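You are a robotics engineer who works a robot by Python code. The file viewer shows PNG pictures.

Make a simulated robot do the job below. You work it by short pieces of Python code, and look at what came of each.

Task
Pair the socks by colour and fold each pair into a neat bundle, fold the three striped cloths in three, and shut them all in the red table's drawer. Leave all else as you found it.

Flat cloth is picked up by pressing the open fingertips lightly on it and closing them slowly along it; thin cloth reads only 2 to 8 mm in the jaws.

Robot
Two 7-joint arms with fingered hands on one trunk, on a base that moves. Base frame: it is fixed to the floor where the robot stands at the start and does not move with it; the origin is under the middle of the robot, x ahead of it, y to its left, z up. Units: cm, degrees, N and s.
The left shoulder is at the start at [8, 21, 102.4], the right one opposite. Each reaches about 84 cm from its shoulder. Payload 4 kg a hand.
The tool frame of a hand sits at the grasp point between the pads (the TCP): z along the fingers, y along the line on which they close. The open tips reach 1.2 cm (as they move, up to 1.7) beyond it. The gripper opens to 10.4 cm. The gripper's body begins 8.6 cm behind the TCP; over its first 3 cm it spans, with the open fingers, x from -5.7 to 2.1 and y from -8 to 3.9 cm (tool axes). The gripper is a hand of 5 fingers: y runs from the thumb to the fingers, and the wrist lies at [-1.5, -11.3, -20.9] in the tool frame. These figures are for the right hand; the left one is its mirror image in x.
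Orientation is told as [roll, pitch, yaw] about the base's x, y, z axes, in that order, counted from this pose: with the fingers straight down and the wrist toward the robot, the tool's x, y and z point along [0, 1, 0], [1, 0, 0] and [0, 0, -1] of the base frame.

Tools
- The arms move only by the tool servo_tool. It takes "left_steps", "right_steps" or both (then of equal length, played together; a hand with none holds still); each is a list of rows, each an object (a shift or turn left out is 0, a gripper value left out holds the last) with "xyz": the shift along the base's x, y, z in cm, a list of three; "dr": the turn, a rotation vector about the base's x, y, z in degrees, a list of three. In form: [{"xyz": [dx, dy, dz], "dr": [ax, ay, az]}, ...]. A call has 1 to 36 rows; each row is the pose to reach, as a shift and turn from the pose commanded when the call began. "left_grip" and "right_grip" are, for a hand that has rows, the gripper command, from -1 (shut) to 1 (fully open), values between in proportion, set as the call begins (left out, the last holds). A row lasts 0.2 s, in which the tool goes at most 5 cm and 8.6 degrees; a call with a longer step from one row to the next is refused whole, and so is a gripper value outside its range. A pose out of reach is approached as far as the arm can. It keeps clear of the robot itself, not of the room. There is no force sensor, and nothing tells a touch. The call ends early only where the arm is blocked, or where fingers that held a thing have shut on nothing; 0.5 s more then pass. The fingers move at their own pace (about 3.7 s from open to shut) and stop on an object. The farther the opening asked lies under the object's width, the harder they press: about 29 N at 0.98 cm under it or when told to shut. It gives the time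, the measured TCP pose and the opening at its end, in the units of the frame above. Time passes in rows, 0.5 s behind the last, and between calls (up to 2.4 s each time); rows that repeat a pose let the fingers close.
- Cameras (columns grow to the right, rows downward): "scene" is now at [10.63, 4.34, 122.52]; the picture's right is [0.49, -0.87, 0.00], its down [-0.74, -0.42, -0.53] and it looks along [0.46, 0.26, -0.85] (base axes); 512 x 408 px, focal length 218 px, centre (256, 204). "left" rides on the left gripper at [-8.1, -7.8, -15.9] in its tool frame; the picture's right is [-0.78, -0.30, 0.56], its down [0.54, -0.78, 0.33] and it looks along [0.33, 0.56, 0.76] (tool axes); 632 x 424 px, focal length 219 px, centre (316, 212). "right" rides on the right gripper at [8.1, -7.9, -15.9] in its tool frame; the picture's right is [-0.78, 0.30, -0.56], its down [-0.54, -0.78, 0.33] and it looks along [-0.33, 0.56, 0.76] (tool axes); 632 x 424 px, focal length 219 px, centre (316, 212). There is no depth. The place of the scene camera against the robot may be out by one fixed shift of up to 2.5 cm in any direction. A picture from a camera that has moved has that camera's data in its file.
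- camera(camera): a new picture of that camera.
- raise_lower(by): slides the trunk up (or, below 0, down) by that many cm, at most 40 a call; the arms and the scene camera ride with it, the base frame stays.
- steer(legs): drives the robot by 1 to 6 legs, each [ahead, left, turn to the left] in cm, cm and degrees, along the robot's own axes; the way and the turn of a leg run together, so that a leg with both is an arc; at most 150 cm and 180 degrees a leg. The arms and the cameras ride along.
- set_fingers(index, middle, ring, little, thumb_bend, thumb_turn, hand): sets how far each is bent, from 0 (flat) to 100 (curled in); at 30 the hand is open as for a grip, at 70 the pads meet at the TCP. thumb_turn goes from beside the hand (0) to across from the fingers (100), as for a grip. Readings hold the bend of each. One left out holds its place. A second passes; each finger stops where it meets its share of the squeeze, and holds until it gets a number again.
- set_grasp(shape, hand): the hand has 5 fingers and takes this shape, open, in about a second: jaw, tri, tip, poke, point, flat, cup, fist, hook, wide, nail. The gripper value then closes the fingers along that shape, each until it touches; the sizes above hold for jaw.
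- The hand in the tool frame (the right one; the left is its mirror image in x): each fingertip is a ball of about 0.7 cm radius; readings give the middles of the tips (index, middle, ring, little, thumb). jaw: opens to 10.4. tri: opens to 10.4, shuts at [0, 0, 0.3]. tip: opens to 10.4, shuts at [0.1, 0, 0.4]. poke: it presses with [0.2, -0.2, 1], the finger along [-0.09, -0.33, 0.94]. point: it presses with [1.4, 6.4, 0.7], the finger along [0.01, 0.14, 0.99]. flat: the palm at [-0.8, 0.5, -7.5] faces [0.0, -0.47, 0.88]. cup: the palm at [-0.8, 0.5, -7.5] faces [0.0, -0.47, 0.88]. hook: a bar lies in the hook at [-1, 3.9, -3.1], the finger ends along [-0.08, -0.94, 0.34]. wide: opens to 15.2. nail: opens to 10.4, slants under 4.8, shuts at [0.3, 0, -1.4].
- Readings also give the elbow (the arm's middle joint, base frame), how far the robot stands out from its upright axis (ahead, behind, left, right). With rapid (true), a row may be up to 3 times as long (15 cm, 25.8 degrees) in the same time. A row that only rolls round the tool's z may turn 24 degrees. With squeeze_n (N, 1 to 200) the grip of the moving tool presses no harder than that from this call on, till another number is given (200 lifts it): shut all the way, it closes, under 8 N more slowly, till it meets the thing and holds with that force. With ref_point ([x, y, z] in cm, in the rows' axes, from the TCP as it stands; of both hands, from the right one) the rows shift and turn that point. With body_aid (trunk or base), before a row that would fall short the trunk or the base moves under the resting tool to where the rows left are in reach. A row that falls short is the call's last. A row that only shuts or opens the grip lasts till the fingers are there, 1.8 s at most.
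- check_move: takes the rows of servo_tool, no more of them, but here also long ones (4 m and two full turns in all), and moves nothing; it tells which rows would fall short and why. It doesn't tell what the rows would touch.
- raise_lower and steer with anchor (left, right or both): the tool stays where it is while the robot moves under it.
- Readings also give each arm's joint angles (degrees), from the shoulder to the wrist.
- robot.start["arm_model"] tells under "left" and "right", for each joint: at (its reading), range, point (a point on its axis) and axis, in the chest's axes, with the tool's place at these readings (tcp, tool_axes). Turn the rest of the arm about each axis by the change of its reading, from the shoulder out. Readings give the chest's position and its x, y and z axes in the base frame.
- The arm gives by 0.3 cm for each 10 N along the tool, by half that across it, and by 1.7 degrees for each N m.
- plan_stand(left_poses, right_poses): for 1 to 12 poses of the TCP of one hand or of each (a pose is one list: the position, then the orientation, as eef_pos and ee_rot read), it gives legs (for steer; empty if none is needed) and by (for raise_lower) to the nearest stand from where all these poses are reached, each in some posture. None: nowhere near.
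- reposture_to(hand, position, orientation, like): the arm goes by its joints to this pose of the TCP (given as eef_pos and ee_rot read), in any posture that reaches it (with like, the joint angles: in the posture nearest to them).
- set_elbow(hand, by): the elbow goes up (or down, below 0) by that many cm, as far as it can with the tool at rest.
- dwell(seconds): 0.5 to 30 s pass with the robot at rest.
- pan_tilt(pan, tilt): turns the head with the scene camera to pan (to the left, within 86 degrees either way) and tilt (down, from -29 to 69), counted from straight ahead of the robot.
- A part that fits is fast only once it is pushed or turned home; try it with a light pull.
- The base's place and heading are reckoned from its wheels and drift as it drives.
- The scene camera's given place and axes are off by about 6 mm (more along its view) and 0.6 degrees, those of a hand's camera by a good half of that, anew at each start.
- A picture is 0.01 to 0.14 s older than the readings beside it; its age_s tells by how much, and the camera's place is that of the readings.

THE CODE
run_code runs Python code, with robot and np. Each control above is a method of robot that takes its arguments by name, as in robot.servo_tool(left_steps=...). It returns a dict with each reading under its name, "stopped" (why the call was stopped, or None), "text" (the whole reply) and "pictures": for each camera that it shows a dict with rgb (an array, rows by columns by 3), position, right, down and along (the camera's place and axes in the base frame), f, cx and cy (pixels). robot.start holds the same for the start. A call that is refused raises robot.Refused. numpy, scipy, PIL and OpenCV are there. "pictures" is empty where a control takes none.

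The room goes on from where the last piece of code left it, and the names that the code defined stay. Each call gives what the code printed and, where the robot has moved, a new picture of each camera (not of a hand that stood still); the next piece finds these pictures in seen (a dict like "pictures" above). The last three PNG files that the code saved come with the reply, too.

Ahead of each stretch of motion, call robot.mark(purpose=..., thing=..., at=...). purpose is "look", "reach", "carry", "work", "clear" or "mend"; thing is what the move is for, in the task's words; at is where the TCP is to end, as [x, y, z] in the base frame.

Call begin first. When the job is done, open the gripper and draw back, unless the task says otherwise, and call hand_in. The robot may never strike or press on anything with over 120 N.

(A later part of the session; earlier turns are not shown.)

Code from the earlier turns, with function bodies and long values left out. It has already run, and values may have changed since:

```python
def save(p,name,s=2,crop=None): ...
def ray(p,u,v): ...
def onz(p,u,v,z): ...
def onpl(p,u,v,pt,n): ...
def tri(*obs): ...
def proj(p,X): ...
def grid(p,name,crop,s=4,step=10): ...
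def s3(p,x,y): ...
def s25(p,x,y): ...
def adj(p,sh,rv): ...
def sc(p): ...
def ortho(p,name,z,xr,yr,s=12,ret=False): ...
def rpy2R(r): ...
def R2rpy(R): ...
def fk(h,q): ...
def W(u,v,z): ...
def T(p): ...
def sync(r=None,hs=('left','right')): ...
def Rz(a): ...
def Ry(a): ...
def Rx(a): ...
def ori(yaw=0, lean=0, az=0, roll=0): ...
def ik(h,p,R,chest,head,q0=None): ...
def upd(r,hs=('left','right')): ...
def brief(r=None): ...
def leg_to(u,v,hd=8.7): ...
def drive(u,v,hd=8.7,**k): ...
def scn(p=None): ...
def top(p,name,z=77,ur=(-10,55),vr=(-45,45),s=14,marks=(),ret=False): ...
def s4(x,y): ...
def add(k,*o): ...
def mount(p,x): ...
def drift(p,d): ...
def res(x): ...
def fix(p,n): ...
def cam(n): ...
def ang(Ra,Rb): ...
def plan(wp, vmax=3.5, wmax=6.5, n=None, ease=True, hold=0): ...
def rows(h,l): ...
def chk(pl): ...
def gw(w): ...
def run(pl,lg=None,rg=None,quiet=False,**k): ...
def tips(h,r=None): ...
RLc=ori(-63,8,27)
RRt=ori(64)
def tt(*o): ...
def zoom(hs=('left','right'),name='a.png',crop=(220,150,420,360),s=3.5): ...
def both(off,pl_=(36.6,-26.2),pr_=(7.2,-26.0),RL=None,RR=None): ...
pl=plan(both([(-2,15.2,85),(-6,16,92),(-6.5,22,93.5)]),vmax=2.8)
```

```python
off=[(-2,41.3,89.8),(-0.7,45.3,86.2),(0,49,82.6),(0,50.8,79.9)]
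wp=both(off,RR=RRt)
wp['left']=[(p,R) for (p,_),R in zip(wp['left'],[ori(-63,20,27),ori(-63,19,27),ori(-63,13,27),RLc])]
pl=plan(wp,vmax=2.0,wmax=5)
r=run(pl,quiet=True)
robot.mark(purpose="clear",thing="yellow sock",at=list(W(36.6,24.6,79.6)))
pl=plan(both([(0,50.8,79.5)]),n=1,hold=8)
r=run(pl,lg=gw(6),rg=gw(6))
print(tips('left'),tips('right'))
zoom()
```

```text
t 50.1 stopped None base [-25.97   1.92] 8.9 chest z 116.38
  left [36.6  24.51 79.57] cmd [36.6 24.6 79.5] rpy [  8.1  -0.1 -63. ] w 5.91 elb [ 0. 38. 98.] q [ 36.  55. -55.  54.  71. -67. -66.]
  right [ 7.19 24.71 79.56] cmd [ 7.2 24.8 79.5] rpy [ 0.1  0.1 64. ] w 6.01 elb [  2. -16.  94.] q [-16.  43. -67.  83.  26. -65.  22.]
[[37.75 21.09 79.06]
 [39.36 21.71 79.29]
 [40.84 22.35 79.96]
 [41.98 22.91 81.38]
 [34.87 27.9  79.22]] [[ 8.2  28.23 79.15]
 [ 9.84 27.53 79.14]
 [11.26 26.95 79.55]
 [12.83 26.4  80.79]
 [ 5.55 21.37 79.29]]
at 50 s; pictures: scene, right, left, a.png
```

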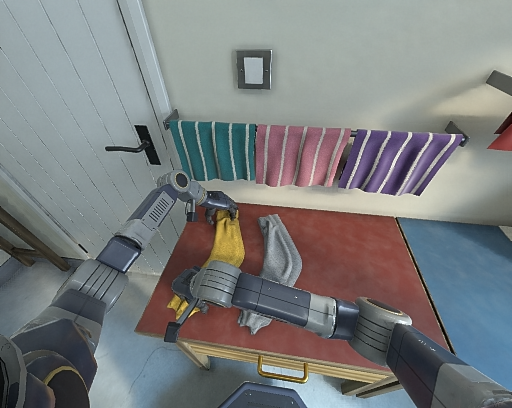

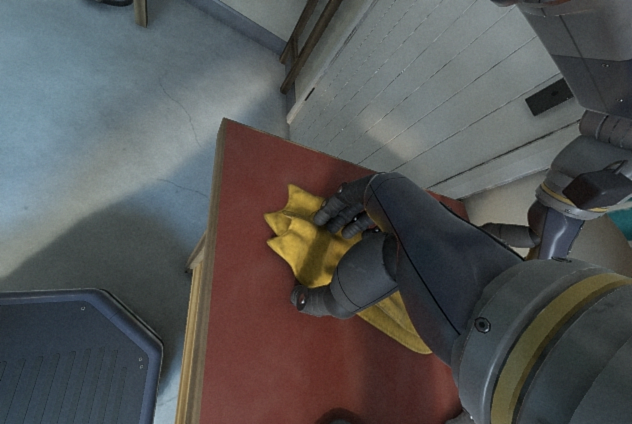

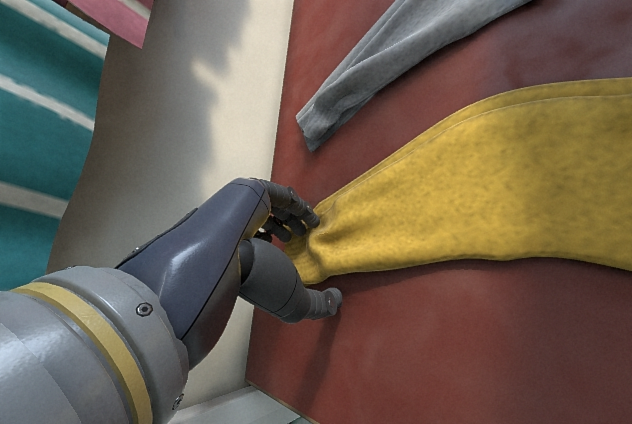

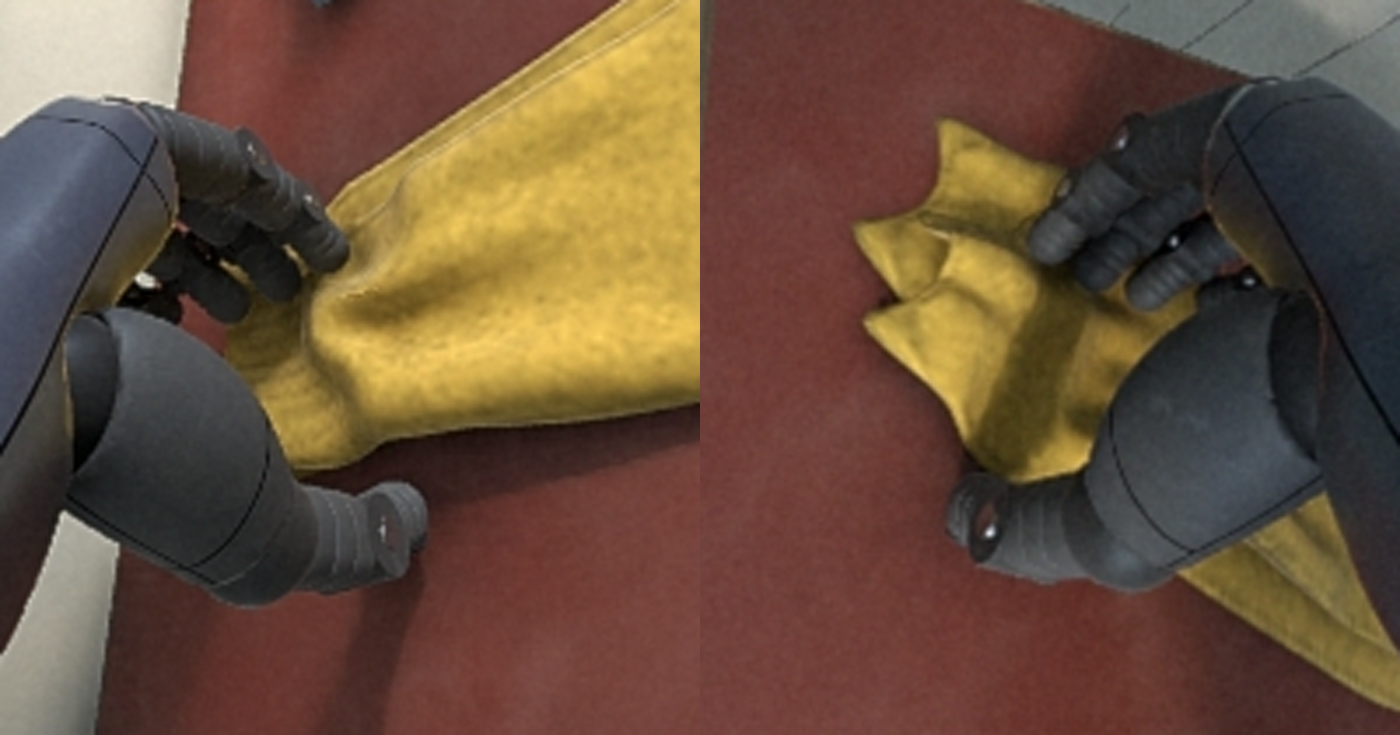

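```python
robot.mark(purpose="reach",thing="yellow socks' toes",at=list(W(4,27,84)))
pl=plan({'left':[((35.5,24.8,83),None),((27,27,88),ori(-52,5,27)),((12,28,88),ori(-35)),((4,28,85),ori(-24))],
         'right':[((7,24,83.5),None),((7,12,87),None),((7,-3,88),None),((7,-12,88),None)]},vmax=3.5)
chk(pl)
r=run(pl,lg=gw(5))
top(cam('scene'),'a.png',78,vr=(-10,45),s=16);top(cam('left'),'b.png',78.2,ur=(-5,30),vr=(0,40),s=25);top(cam('right'),'c.png',78.2,vr=(-10,45),s=16)
```

```text
every row is in reach
left fingertips at the last pose, as now bent (base frame): [[48.2, 51.9, 84.6], [48.8, 53.5, 84.6], [49.3, 55.1, 85.0], [49.8, 56.5, 86.2], [41.3, 54.4, 84.7]]
right fingertips at the last pose, as now bent (base frame): [[54.4, 17.9, 87.6], [56.1, 17.5, 87.6], [57.7, 17.1, 88.0], [59.2, 16.8, 89.2], [52.8, 10.7, 87.7]]
t 54.4 stopped None base [-25.97   1.92] 8.9 chest z 116.36
  left [ 4.01 27.85 85.06] cmd [ 4. 28. 85.] rpy [ -0.    0.1 -24.1] w 4.95 elb [-17.  13.  88.] q [ 103.  -17.  -54.  134.   24. -112.  -64.]
  right [  7.05 -12.12  88.08] cmd [  7. -12.  88.] rpy [ 0.1 -0.1 64.1] w 6.04 elb [-17. -33.  90.] q [ 80.  27. -80. 128.  58. -97. -32.]
at 54 s; pictures: scene, right, left, a.png, b.png, c.png
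```

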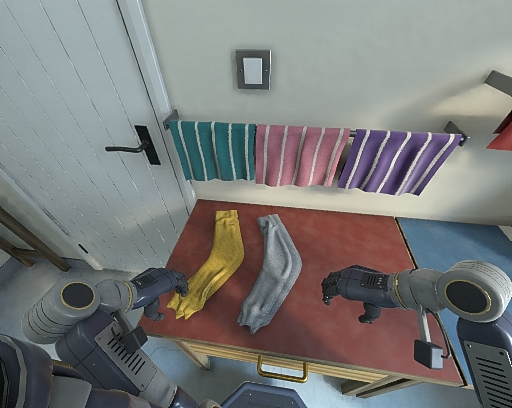

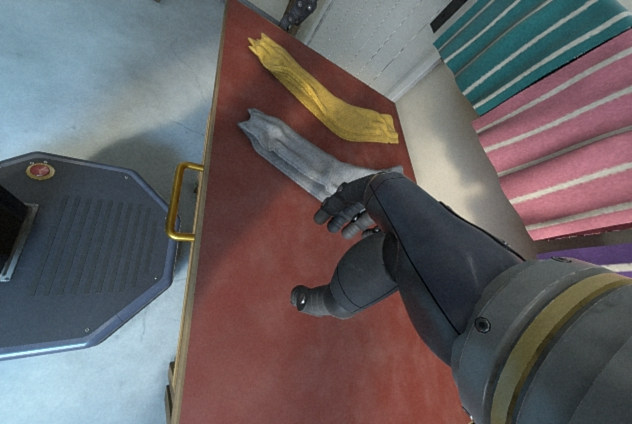

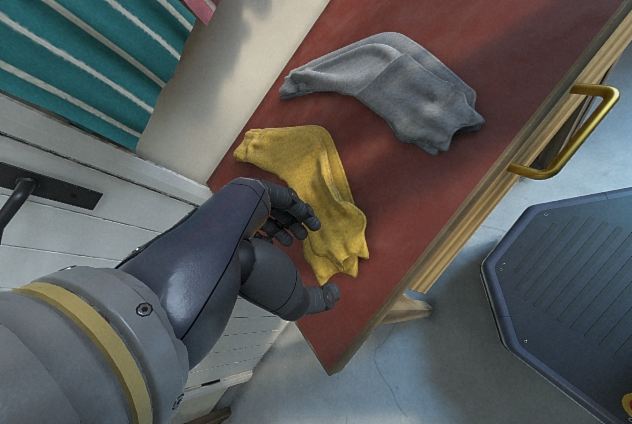

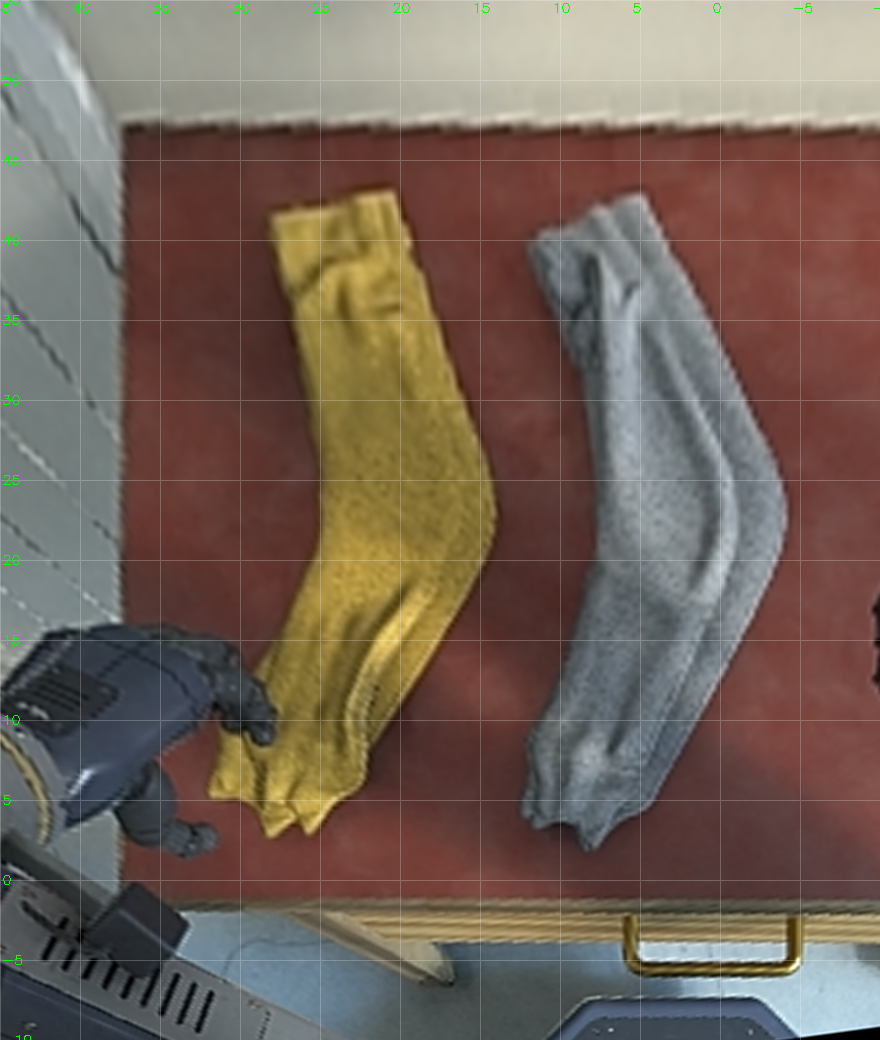

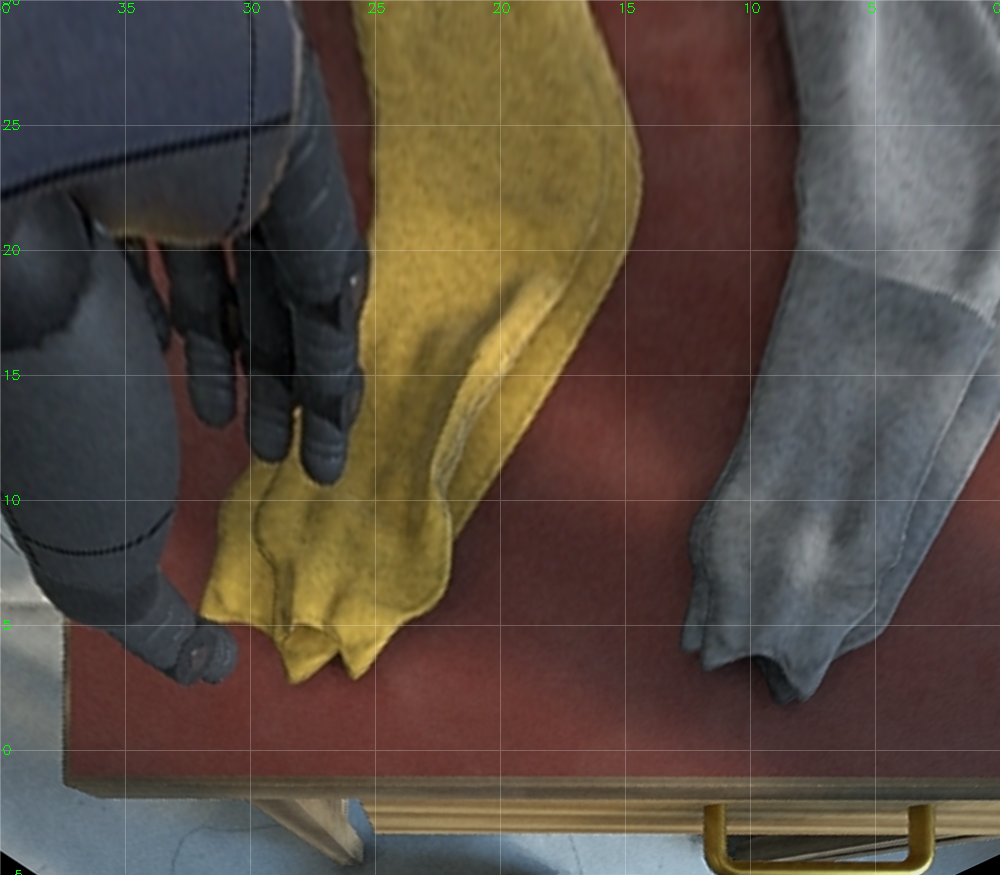

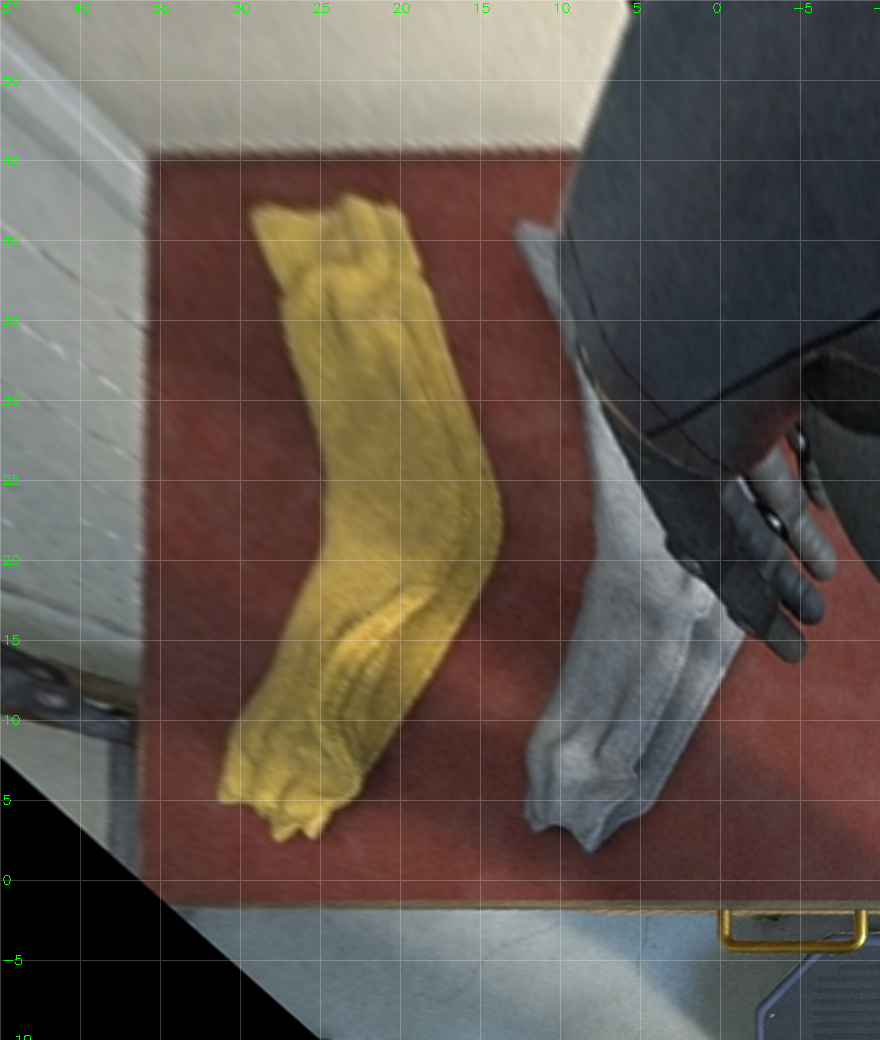

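```python
Rp=ori(-25,6,-25)
pl=plan({'left':[((5.3,26.6,81),Rp),((5.3,26.6,78.85),None)]},vmax=2)
r=run(pl);print(tips('left'))
zoom(('left',),'a.png')
pl=plan({'left':[((5.3,26.6,78.9),None)]},n=1,hold=8)
r=run(pl,lg=-1);print(tips('left'))
zoom(('left',),'b.png')
```

```text
t 56.1 stopped None base [-25.97   1.92] 8.9 chest z 116.39
  left [ 5.17 26.45 79.4 ] cmd [ 5.3  26.6  78.85] rpy [  0.3  -5.2 -25.1] w 4.95 elb [-21.   9.  90.] q [ 84. -25. -31. 126.  29. -96. -76.]
  right [  6.95 -12.16  88.03] cmd [  7. -12.  88.] rpy [ 0.1 -0.2 64.1] w 6.04 elb [-18. -33.  90.] q [ 80.  27. -80. 128.  58. -97. -32.]
[[ 7.83 24.58 79.27]
 [ 8.6  26.15 79.29]
 [ 9.4  27.61 79.71]
 [10.1  28.89 81.  ]
 [ 2.3  27.78 78.87]]
t 60.1 stopped None base [-25.97   1.92] 8.9 chest z 116.36
  left [ 5.26 26.54 79.29] cmd [ 5.3 26.6 78.9] rpy [  0.5  -5.9 -25.1] w 0.0 elb [-21.   9.  90.] q [ 84. -25. -30. 126.  30. -96. -77.]
  right [  6.97 -12.11  88.06] cmd [  7. -12.  88.] rpy [ 0.1 -0.2 64.1] w 6.04 elb [-17. -33.  90.] q [ 80.  27. -80. 128.  58. -97. -32.]
[[ 4.99 26.09 78.92]
 [ 5.51 27.44 79.09]
 [ 6.5  29.09 79.32]
 [ 7.09 30.42 80.48]
 [ 3.74 27.15 78.91]]
at 60 s; pictures: scene, left, a.png, b.png
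```

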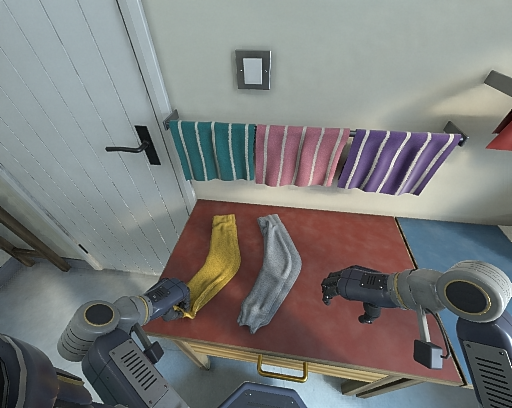

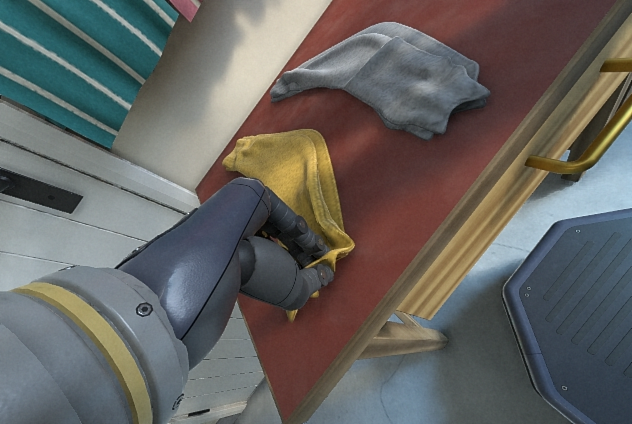

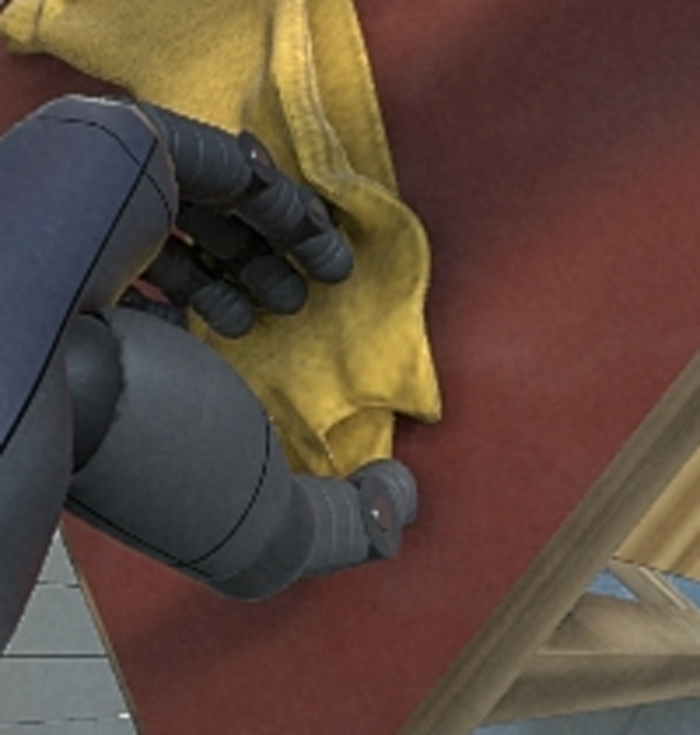

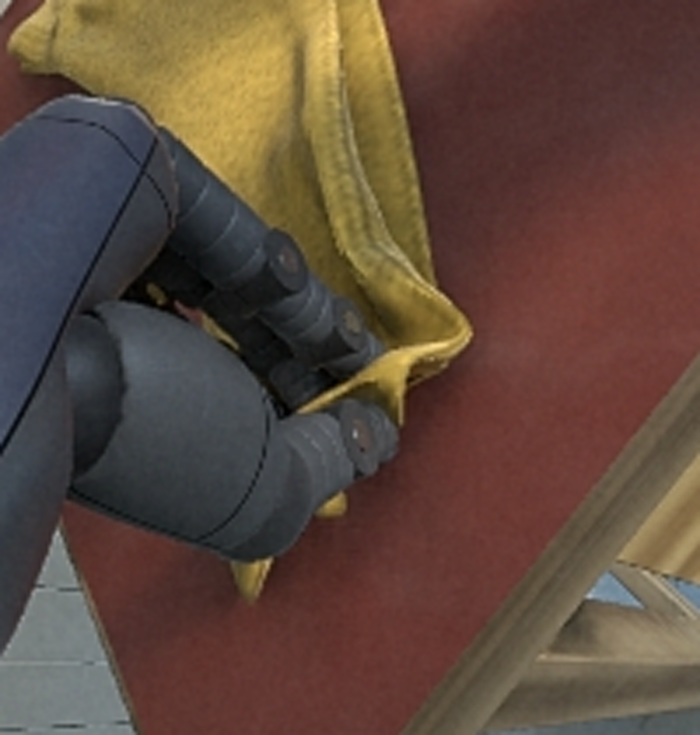

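```python
robot.mark(purpose="work",thing="yellow socks",at=list(W(36,24,82)))
pl=plan({'left':[((6.2,26.4,83),None),((9.5,25.5,88),ori(-18,0))]},vmax=2.2)
r=run(pl)
save(cam('right'),'a.png',4,(200,0,450,200));save(cam('scene'),'b.png',5,(130,190,310,350));zoom(('left',),'c.png',(180,100,420,380))
```

```text
t 62.0 stopped None base [-25.97   1.92] 8.9 chest z 116.36
  left [ 9.48 25.31 88.05] cmd [ 9.5 25.5 88. ] rpy [  0.2   0.1 -18.1] w 0.0 elb [-20.  24.  86.] q [  76.    3.  -54.  133.   26. -103.  -26.]
  right [  7.01 -12.07  88.05] cmd [  7. -12.  88.] rpy [ 0.1 -0.1 64.1] w 6.04 elb [-17. -33.  90.] q [ 80.  27. -80. 128.  58. -97. -32.]
at 62 s; pictures: scene, left, a.png, b.png, c.png
```

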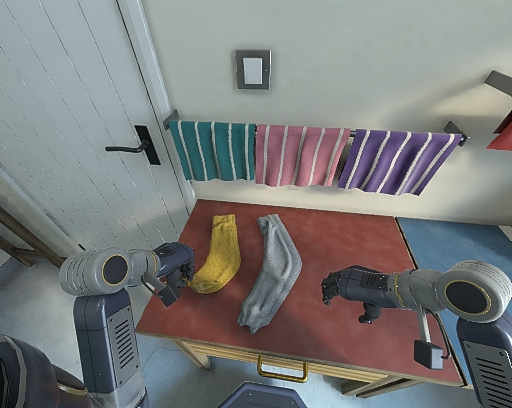

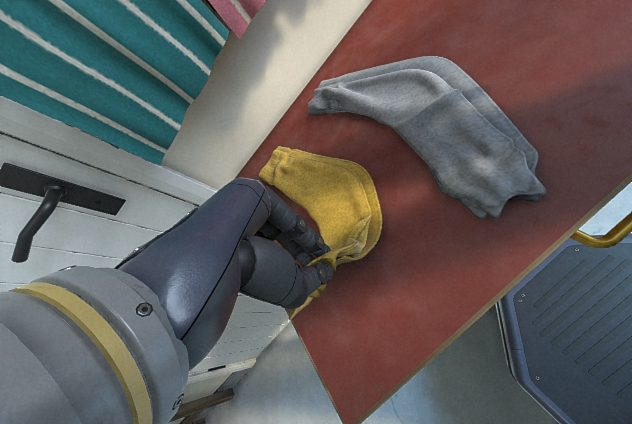

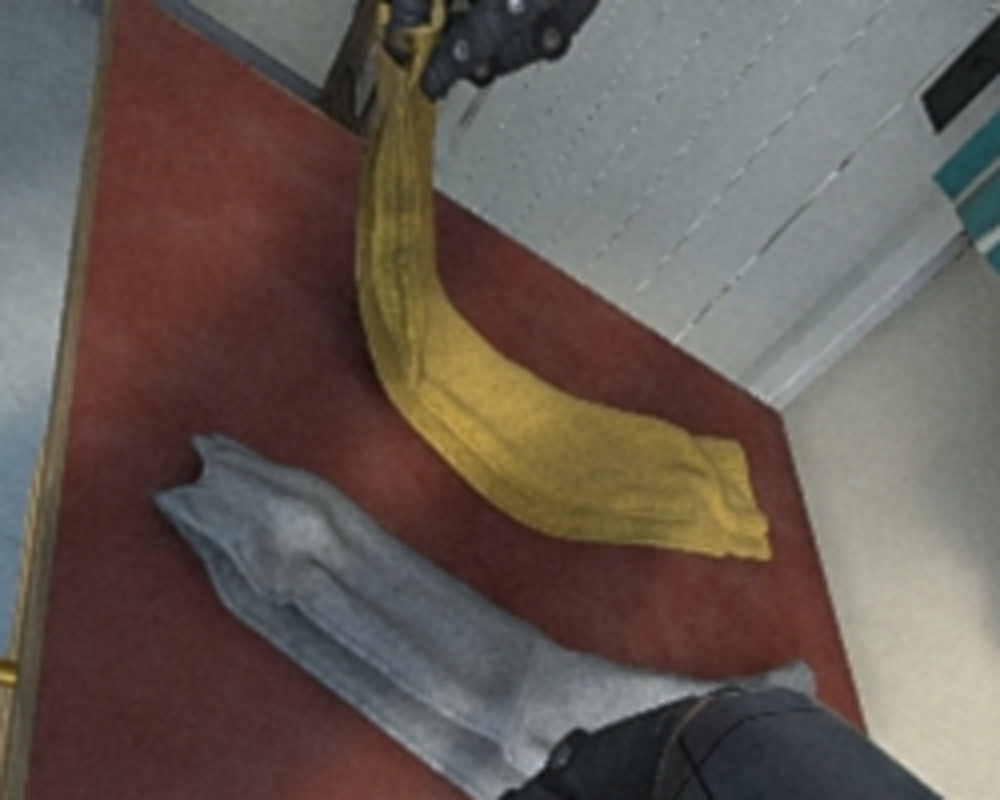

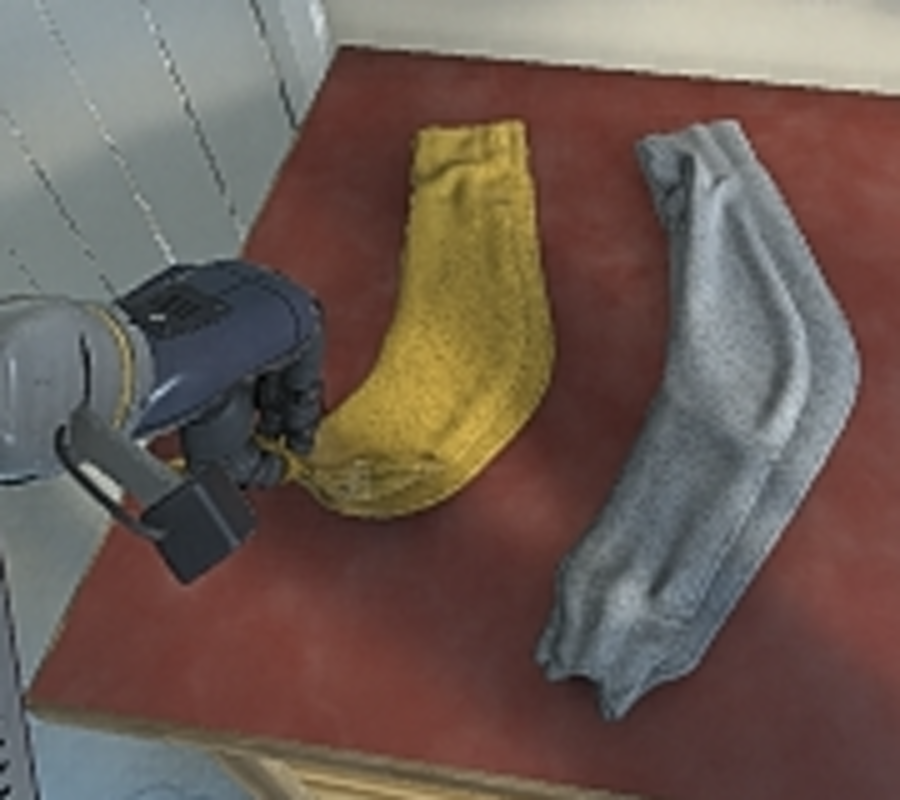

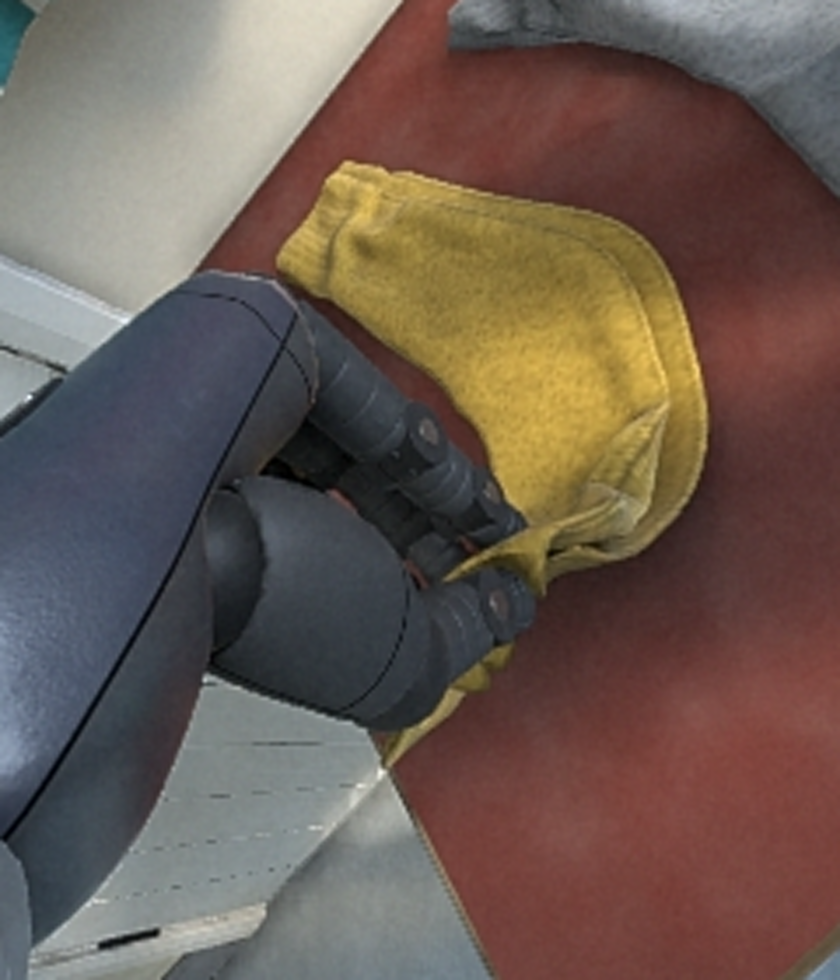

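```python
pl=plan({'left':[((16,22.8,91),ori(-8,-3)),((24,21.2,90.5),ori(2,-6)),((31,21.6,86.5),ori(8,-10)),((36,22.8,81.5),ori(12,-12))]},vmax=2.6)
chk(pl)
r=run(pl)
save(cam('right'),'a.png',4,(200,0,450,200));save(cam('scene'),'b.png',5,(150,160,330,320));zoom(('left',),'c.png',(220,100,520,400))
```

```text
every row is in reach
left fingertips at the last pose, as now bent (base frame): [[77.5, 52.5, 81.2], [76.7, 54.1, 81.3], [76.4, 55.7, 81.6], [76.3, 57.2, 82.8], [76.0, 52.5, 81.6]]
t 65.3 stopped None base [-25.97   1.92] 8.9 chest z 116.31
  left [36.02 22.67 81.48] cmd [36.  22.8 81.5] rpy [ 2.7 11.8 12. ] w 0.0 elb [ 2. 33. 97.] q [ 23.  52. -48.  64.  21. -82.  31.]
  right [  7.02 -12.06  88.06] cmd [  7. -12.  88.] rpy [ 0.1 -0.1 64.1] w 6.04 elb [-18. -33.  89.] q [ 80.  27. -80. 128.  58. -97. -32.]
at 65 s; pictures: scene, left, a.png, b.png, c.png
```

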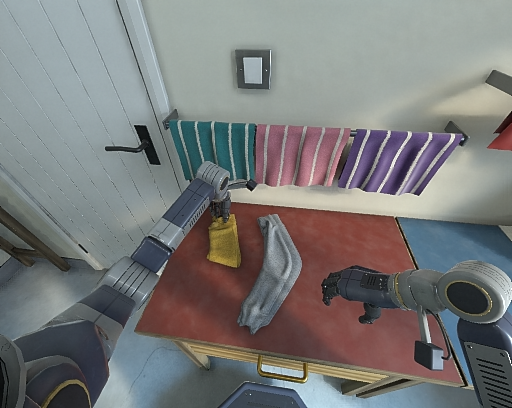

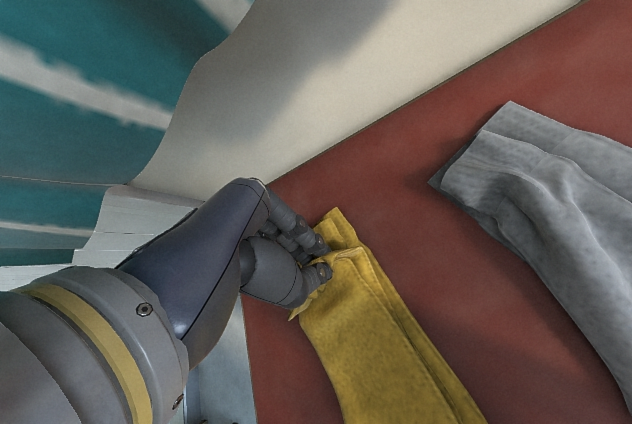

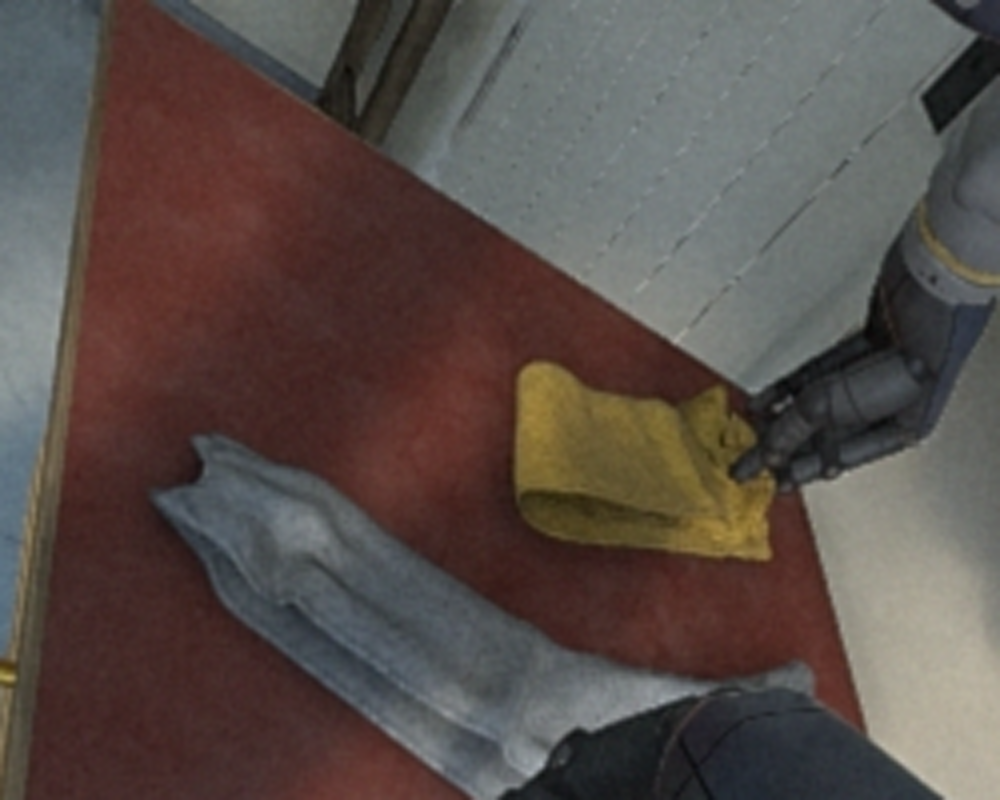

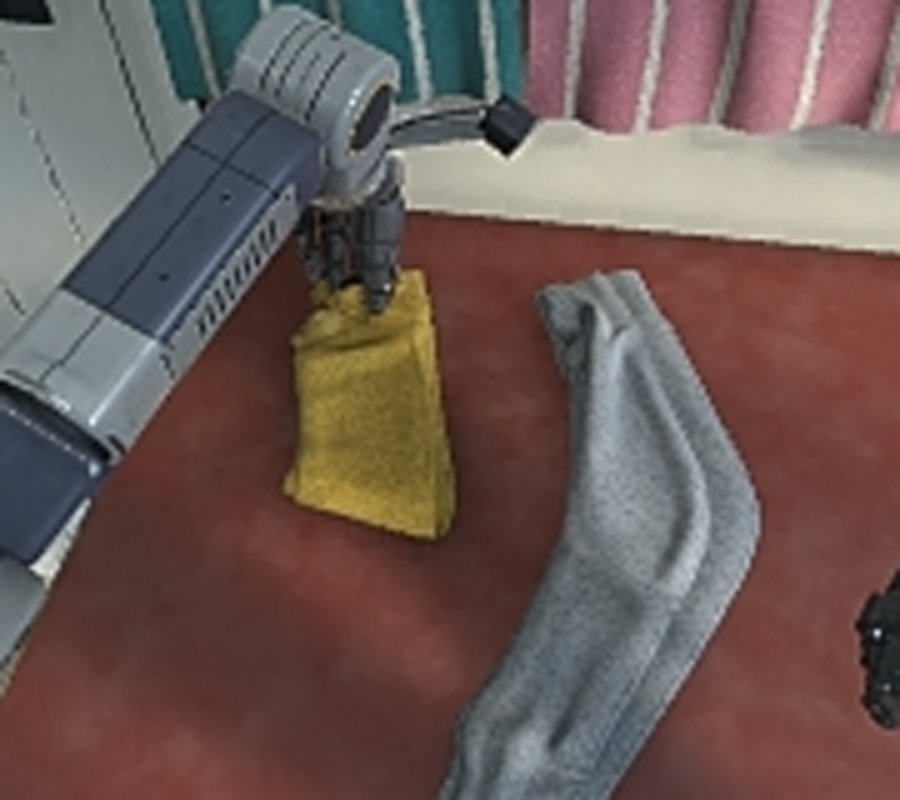

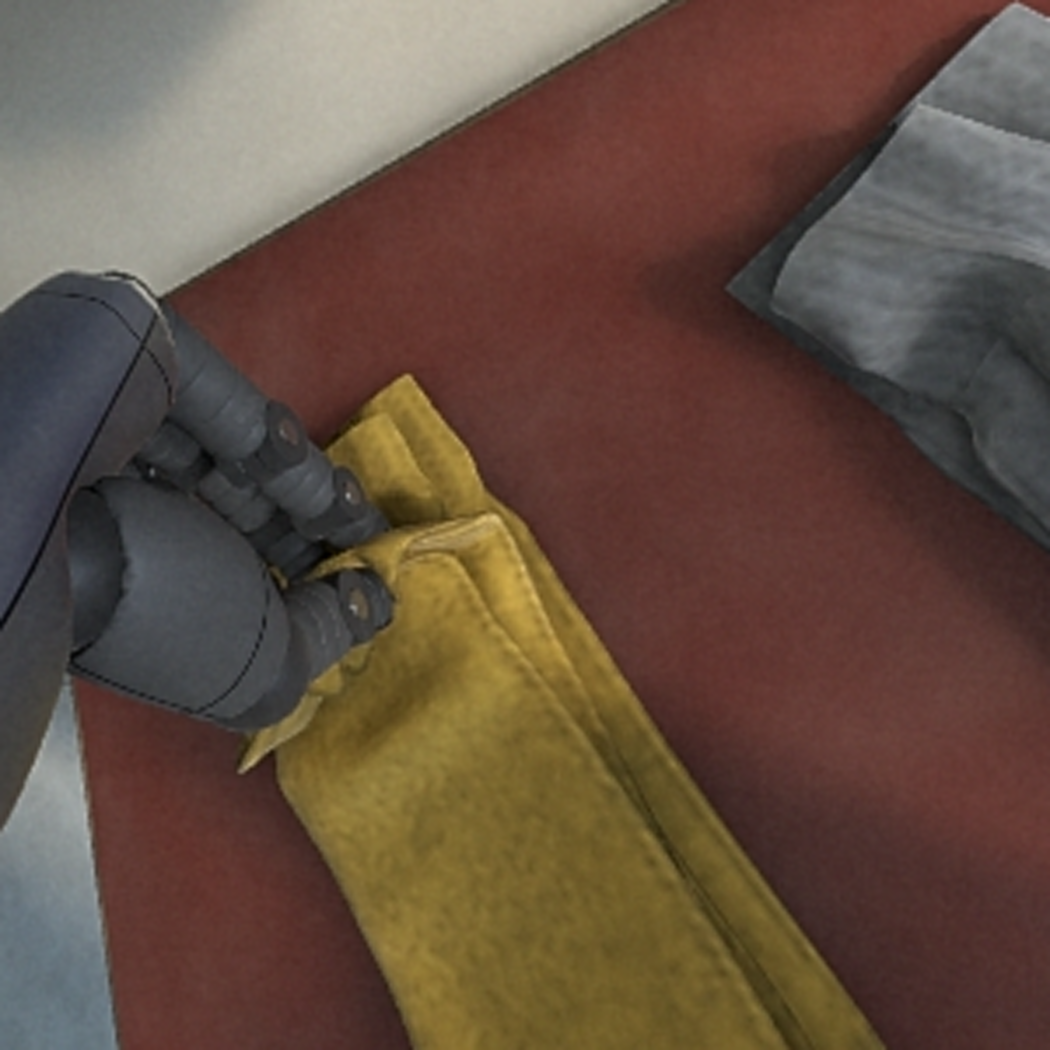

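```python
robot.mark(purpose="clear",thing="yellow socks",at=list(W(30,22,87)))
pl=plan({'left':[((37,23,81.2),ori(12,-6))]},n=6)
r=run(pl,lg=gw(4),quiet=True)
robot.mark(purpose="reach",thing="yellow socks' heel fold",at=list(W(20,20,85)))
pl=plan({'left':[((35,22.8,85.5),ori(11,0)),((27,21,87),None),((20,19.5,86),ori(8,0))]},vmax=3)
r=run(pl,lg=gw(5.5))
save(cam('right'),'a.png',5,(280,40,450,180));top(cam('left'),'b.png',79,ur=(10,50),vr=(0,40),s=22);zoom(('left',),'c.png',(200,60,460,360))
```

```text
t 69.1 stopped None base [-25.97   1.92] 8.9 chest z 116.37
  left [19.97 19.42 85.99] cmd [20.  19.5 86. ] rpy [0.  0.2 8.1] w 5.31 elb [-12.  32.  88.] q [ 45.  24. -63. 116.   4. -94.  31.]
  right [  7.01 -12.08  88.04] cmd [  7. -12.  88.] rpy [ 0.1 -0.1 64.1] w 6.04 elb [-18. -33.  90.] q [ 80.  27. -80. 128.  58. -97. -32.]
at 69 s; pictures: scene, left, a.png, b.png, c.png
```

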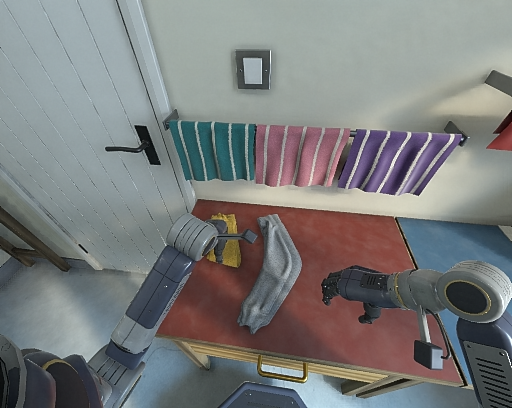

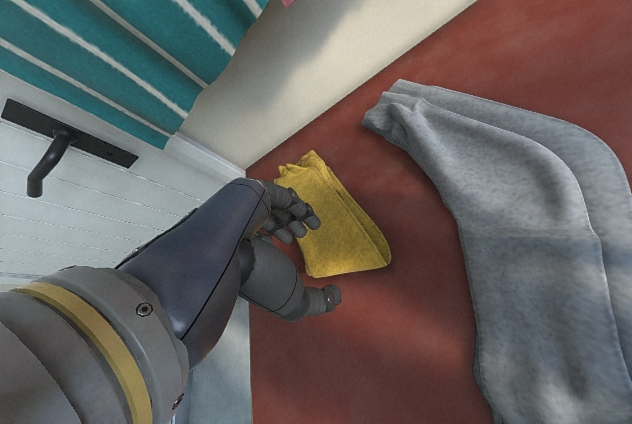

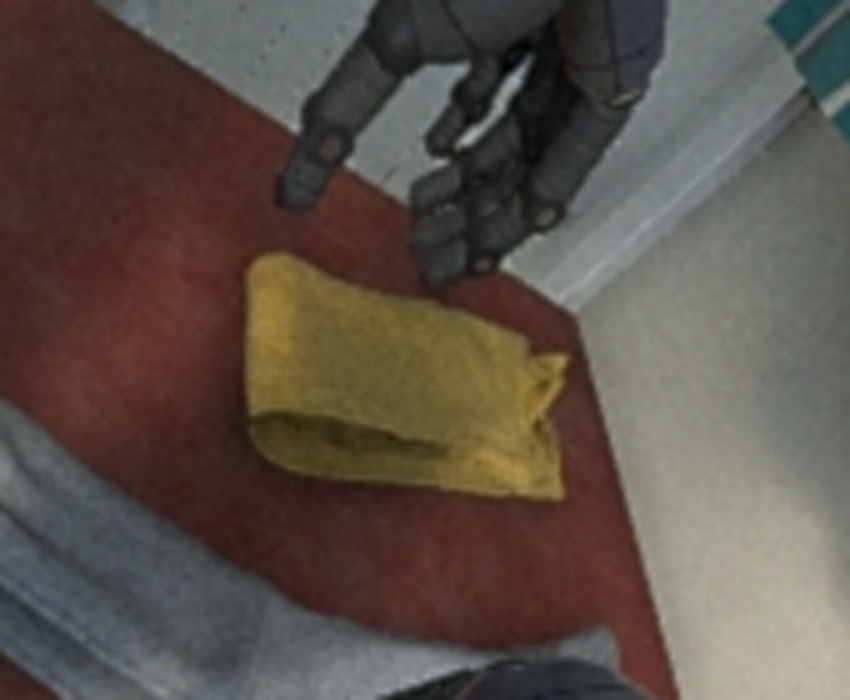

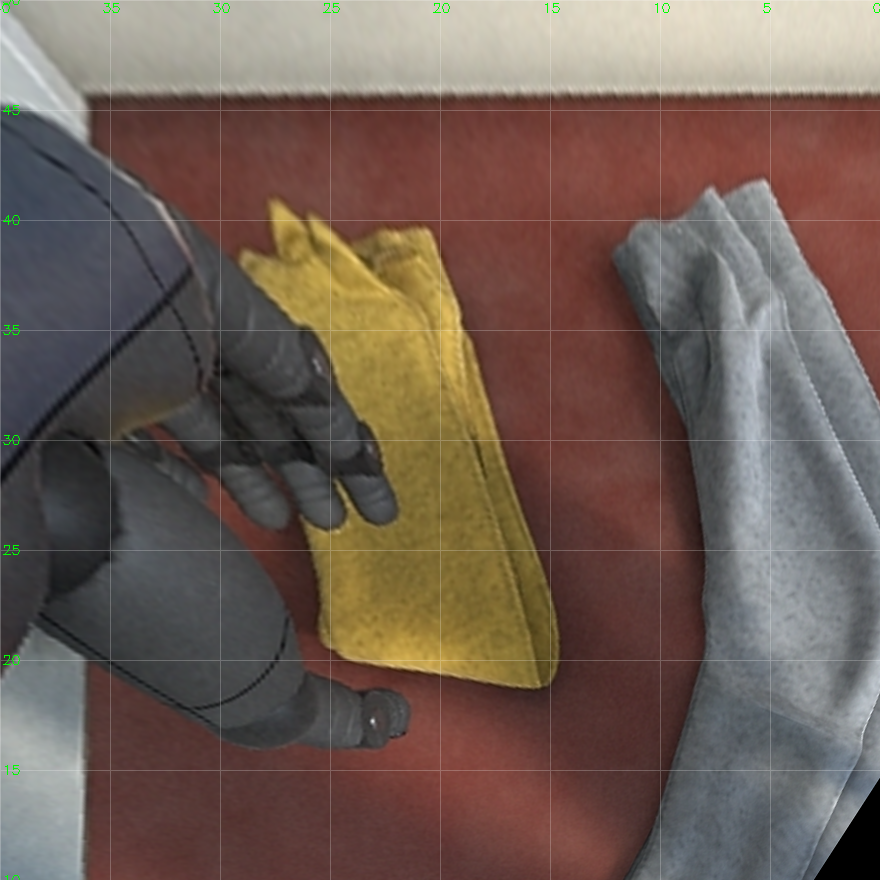

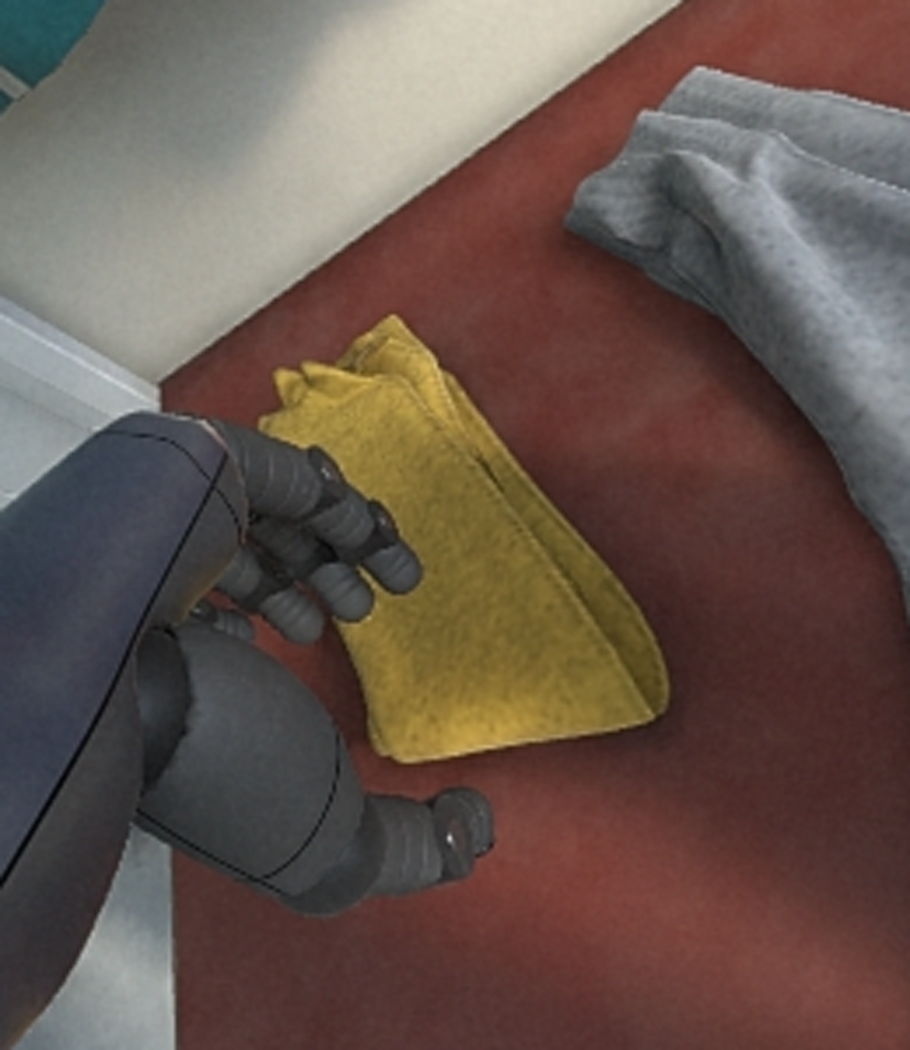

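```python
pl=plan({'left':[((20.7,19.7,82),ori(10,5,10)),((20.7,19.7,79.45),ori(10,8,10))]},vmax=2)
r=run(pl);print(tips('left'))
pl=plan({'left':[((22.2,20.0,79.5),None)]},n=9,ease=False)
r=run(pl,lg=-1);print(tips('left'))
save(cam('right'),'a.png',5,(280,40,450,180));zoom(('left',),'c.png',(220,140,440,360))
```

```text
t 70.5 stopped None base [-25.97   1.92] 8.9 chest z 116.39
  left [20.65 19.54 79.7 ] cmd [20.7  19.7  79.45] rpy [ 0.4 -8.1  9.8] w 5.31 elb [-21.  22.  86.] q [ 60.  -3. -68. 112. -16. -67.  17.]
  right [  6.98 -12.11  88.06] cmd [  7. -12.  88.] rpy [ 0.1 -0.2 64.1] w 6.04 elb [-18. -33.  90.] q [ 80.  27. -80. 128.  58. -97. -32.]
[[24.13 19.53 79.78]
 [23.94 21.3  79.79]
 [23.67 22.84 80.19]
 [23.36 24.4  81.45]
 [17.31 18.93 78.97]]
t 73.0 stopped None base [-25.97   1.92] 8.9 chest z 116.34
  left [22.3  19.87 79.83] cmd [22.2 20.  79.5] rpy [ 0.4 -8.5  9.8] w 0.07 elb [-19.  26.  86.] q [ 59.   6. -72. 109. -13. -69.  24.]
  right [  7.   -12.1   88.04] cmd [  7. -12.  88.] rpy [ 0.1 -0.2 64.1] w 6.04 elb [-17. -33.  90.] q [ 80.  27. -80. 128.  58. -97. -32.]
[[23.07 19.38 79.32]
 [23.02 21.05 79.48]
 [22.54 22.73 79.99]
 [21.73 24.13 81.12]
 [20.57 19.62 79.2 ]]
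at 74 s; pictures: scene, left, a.png, c.png
```

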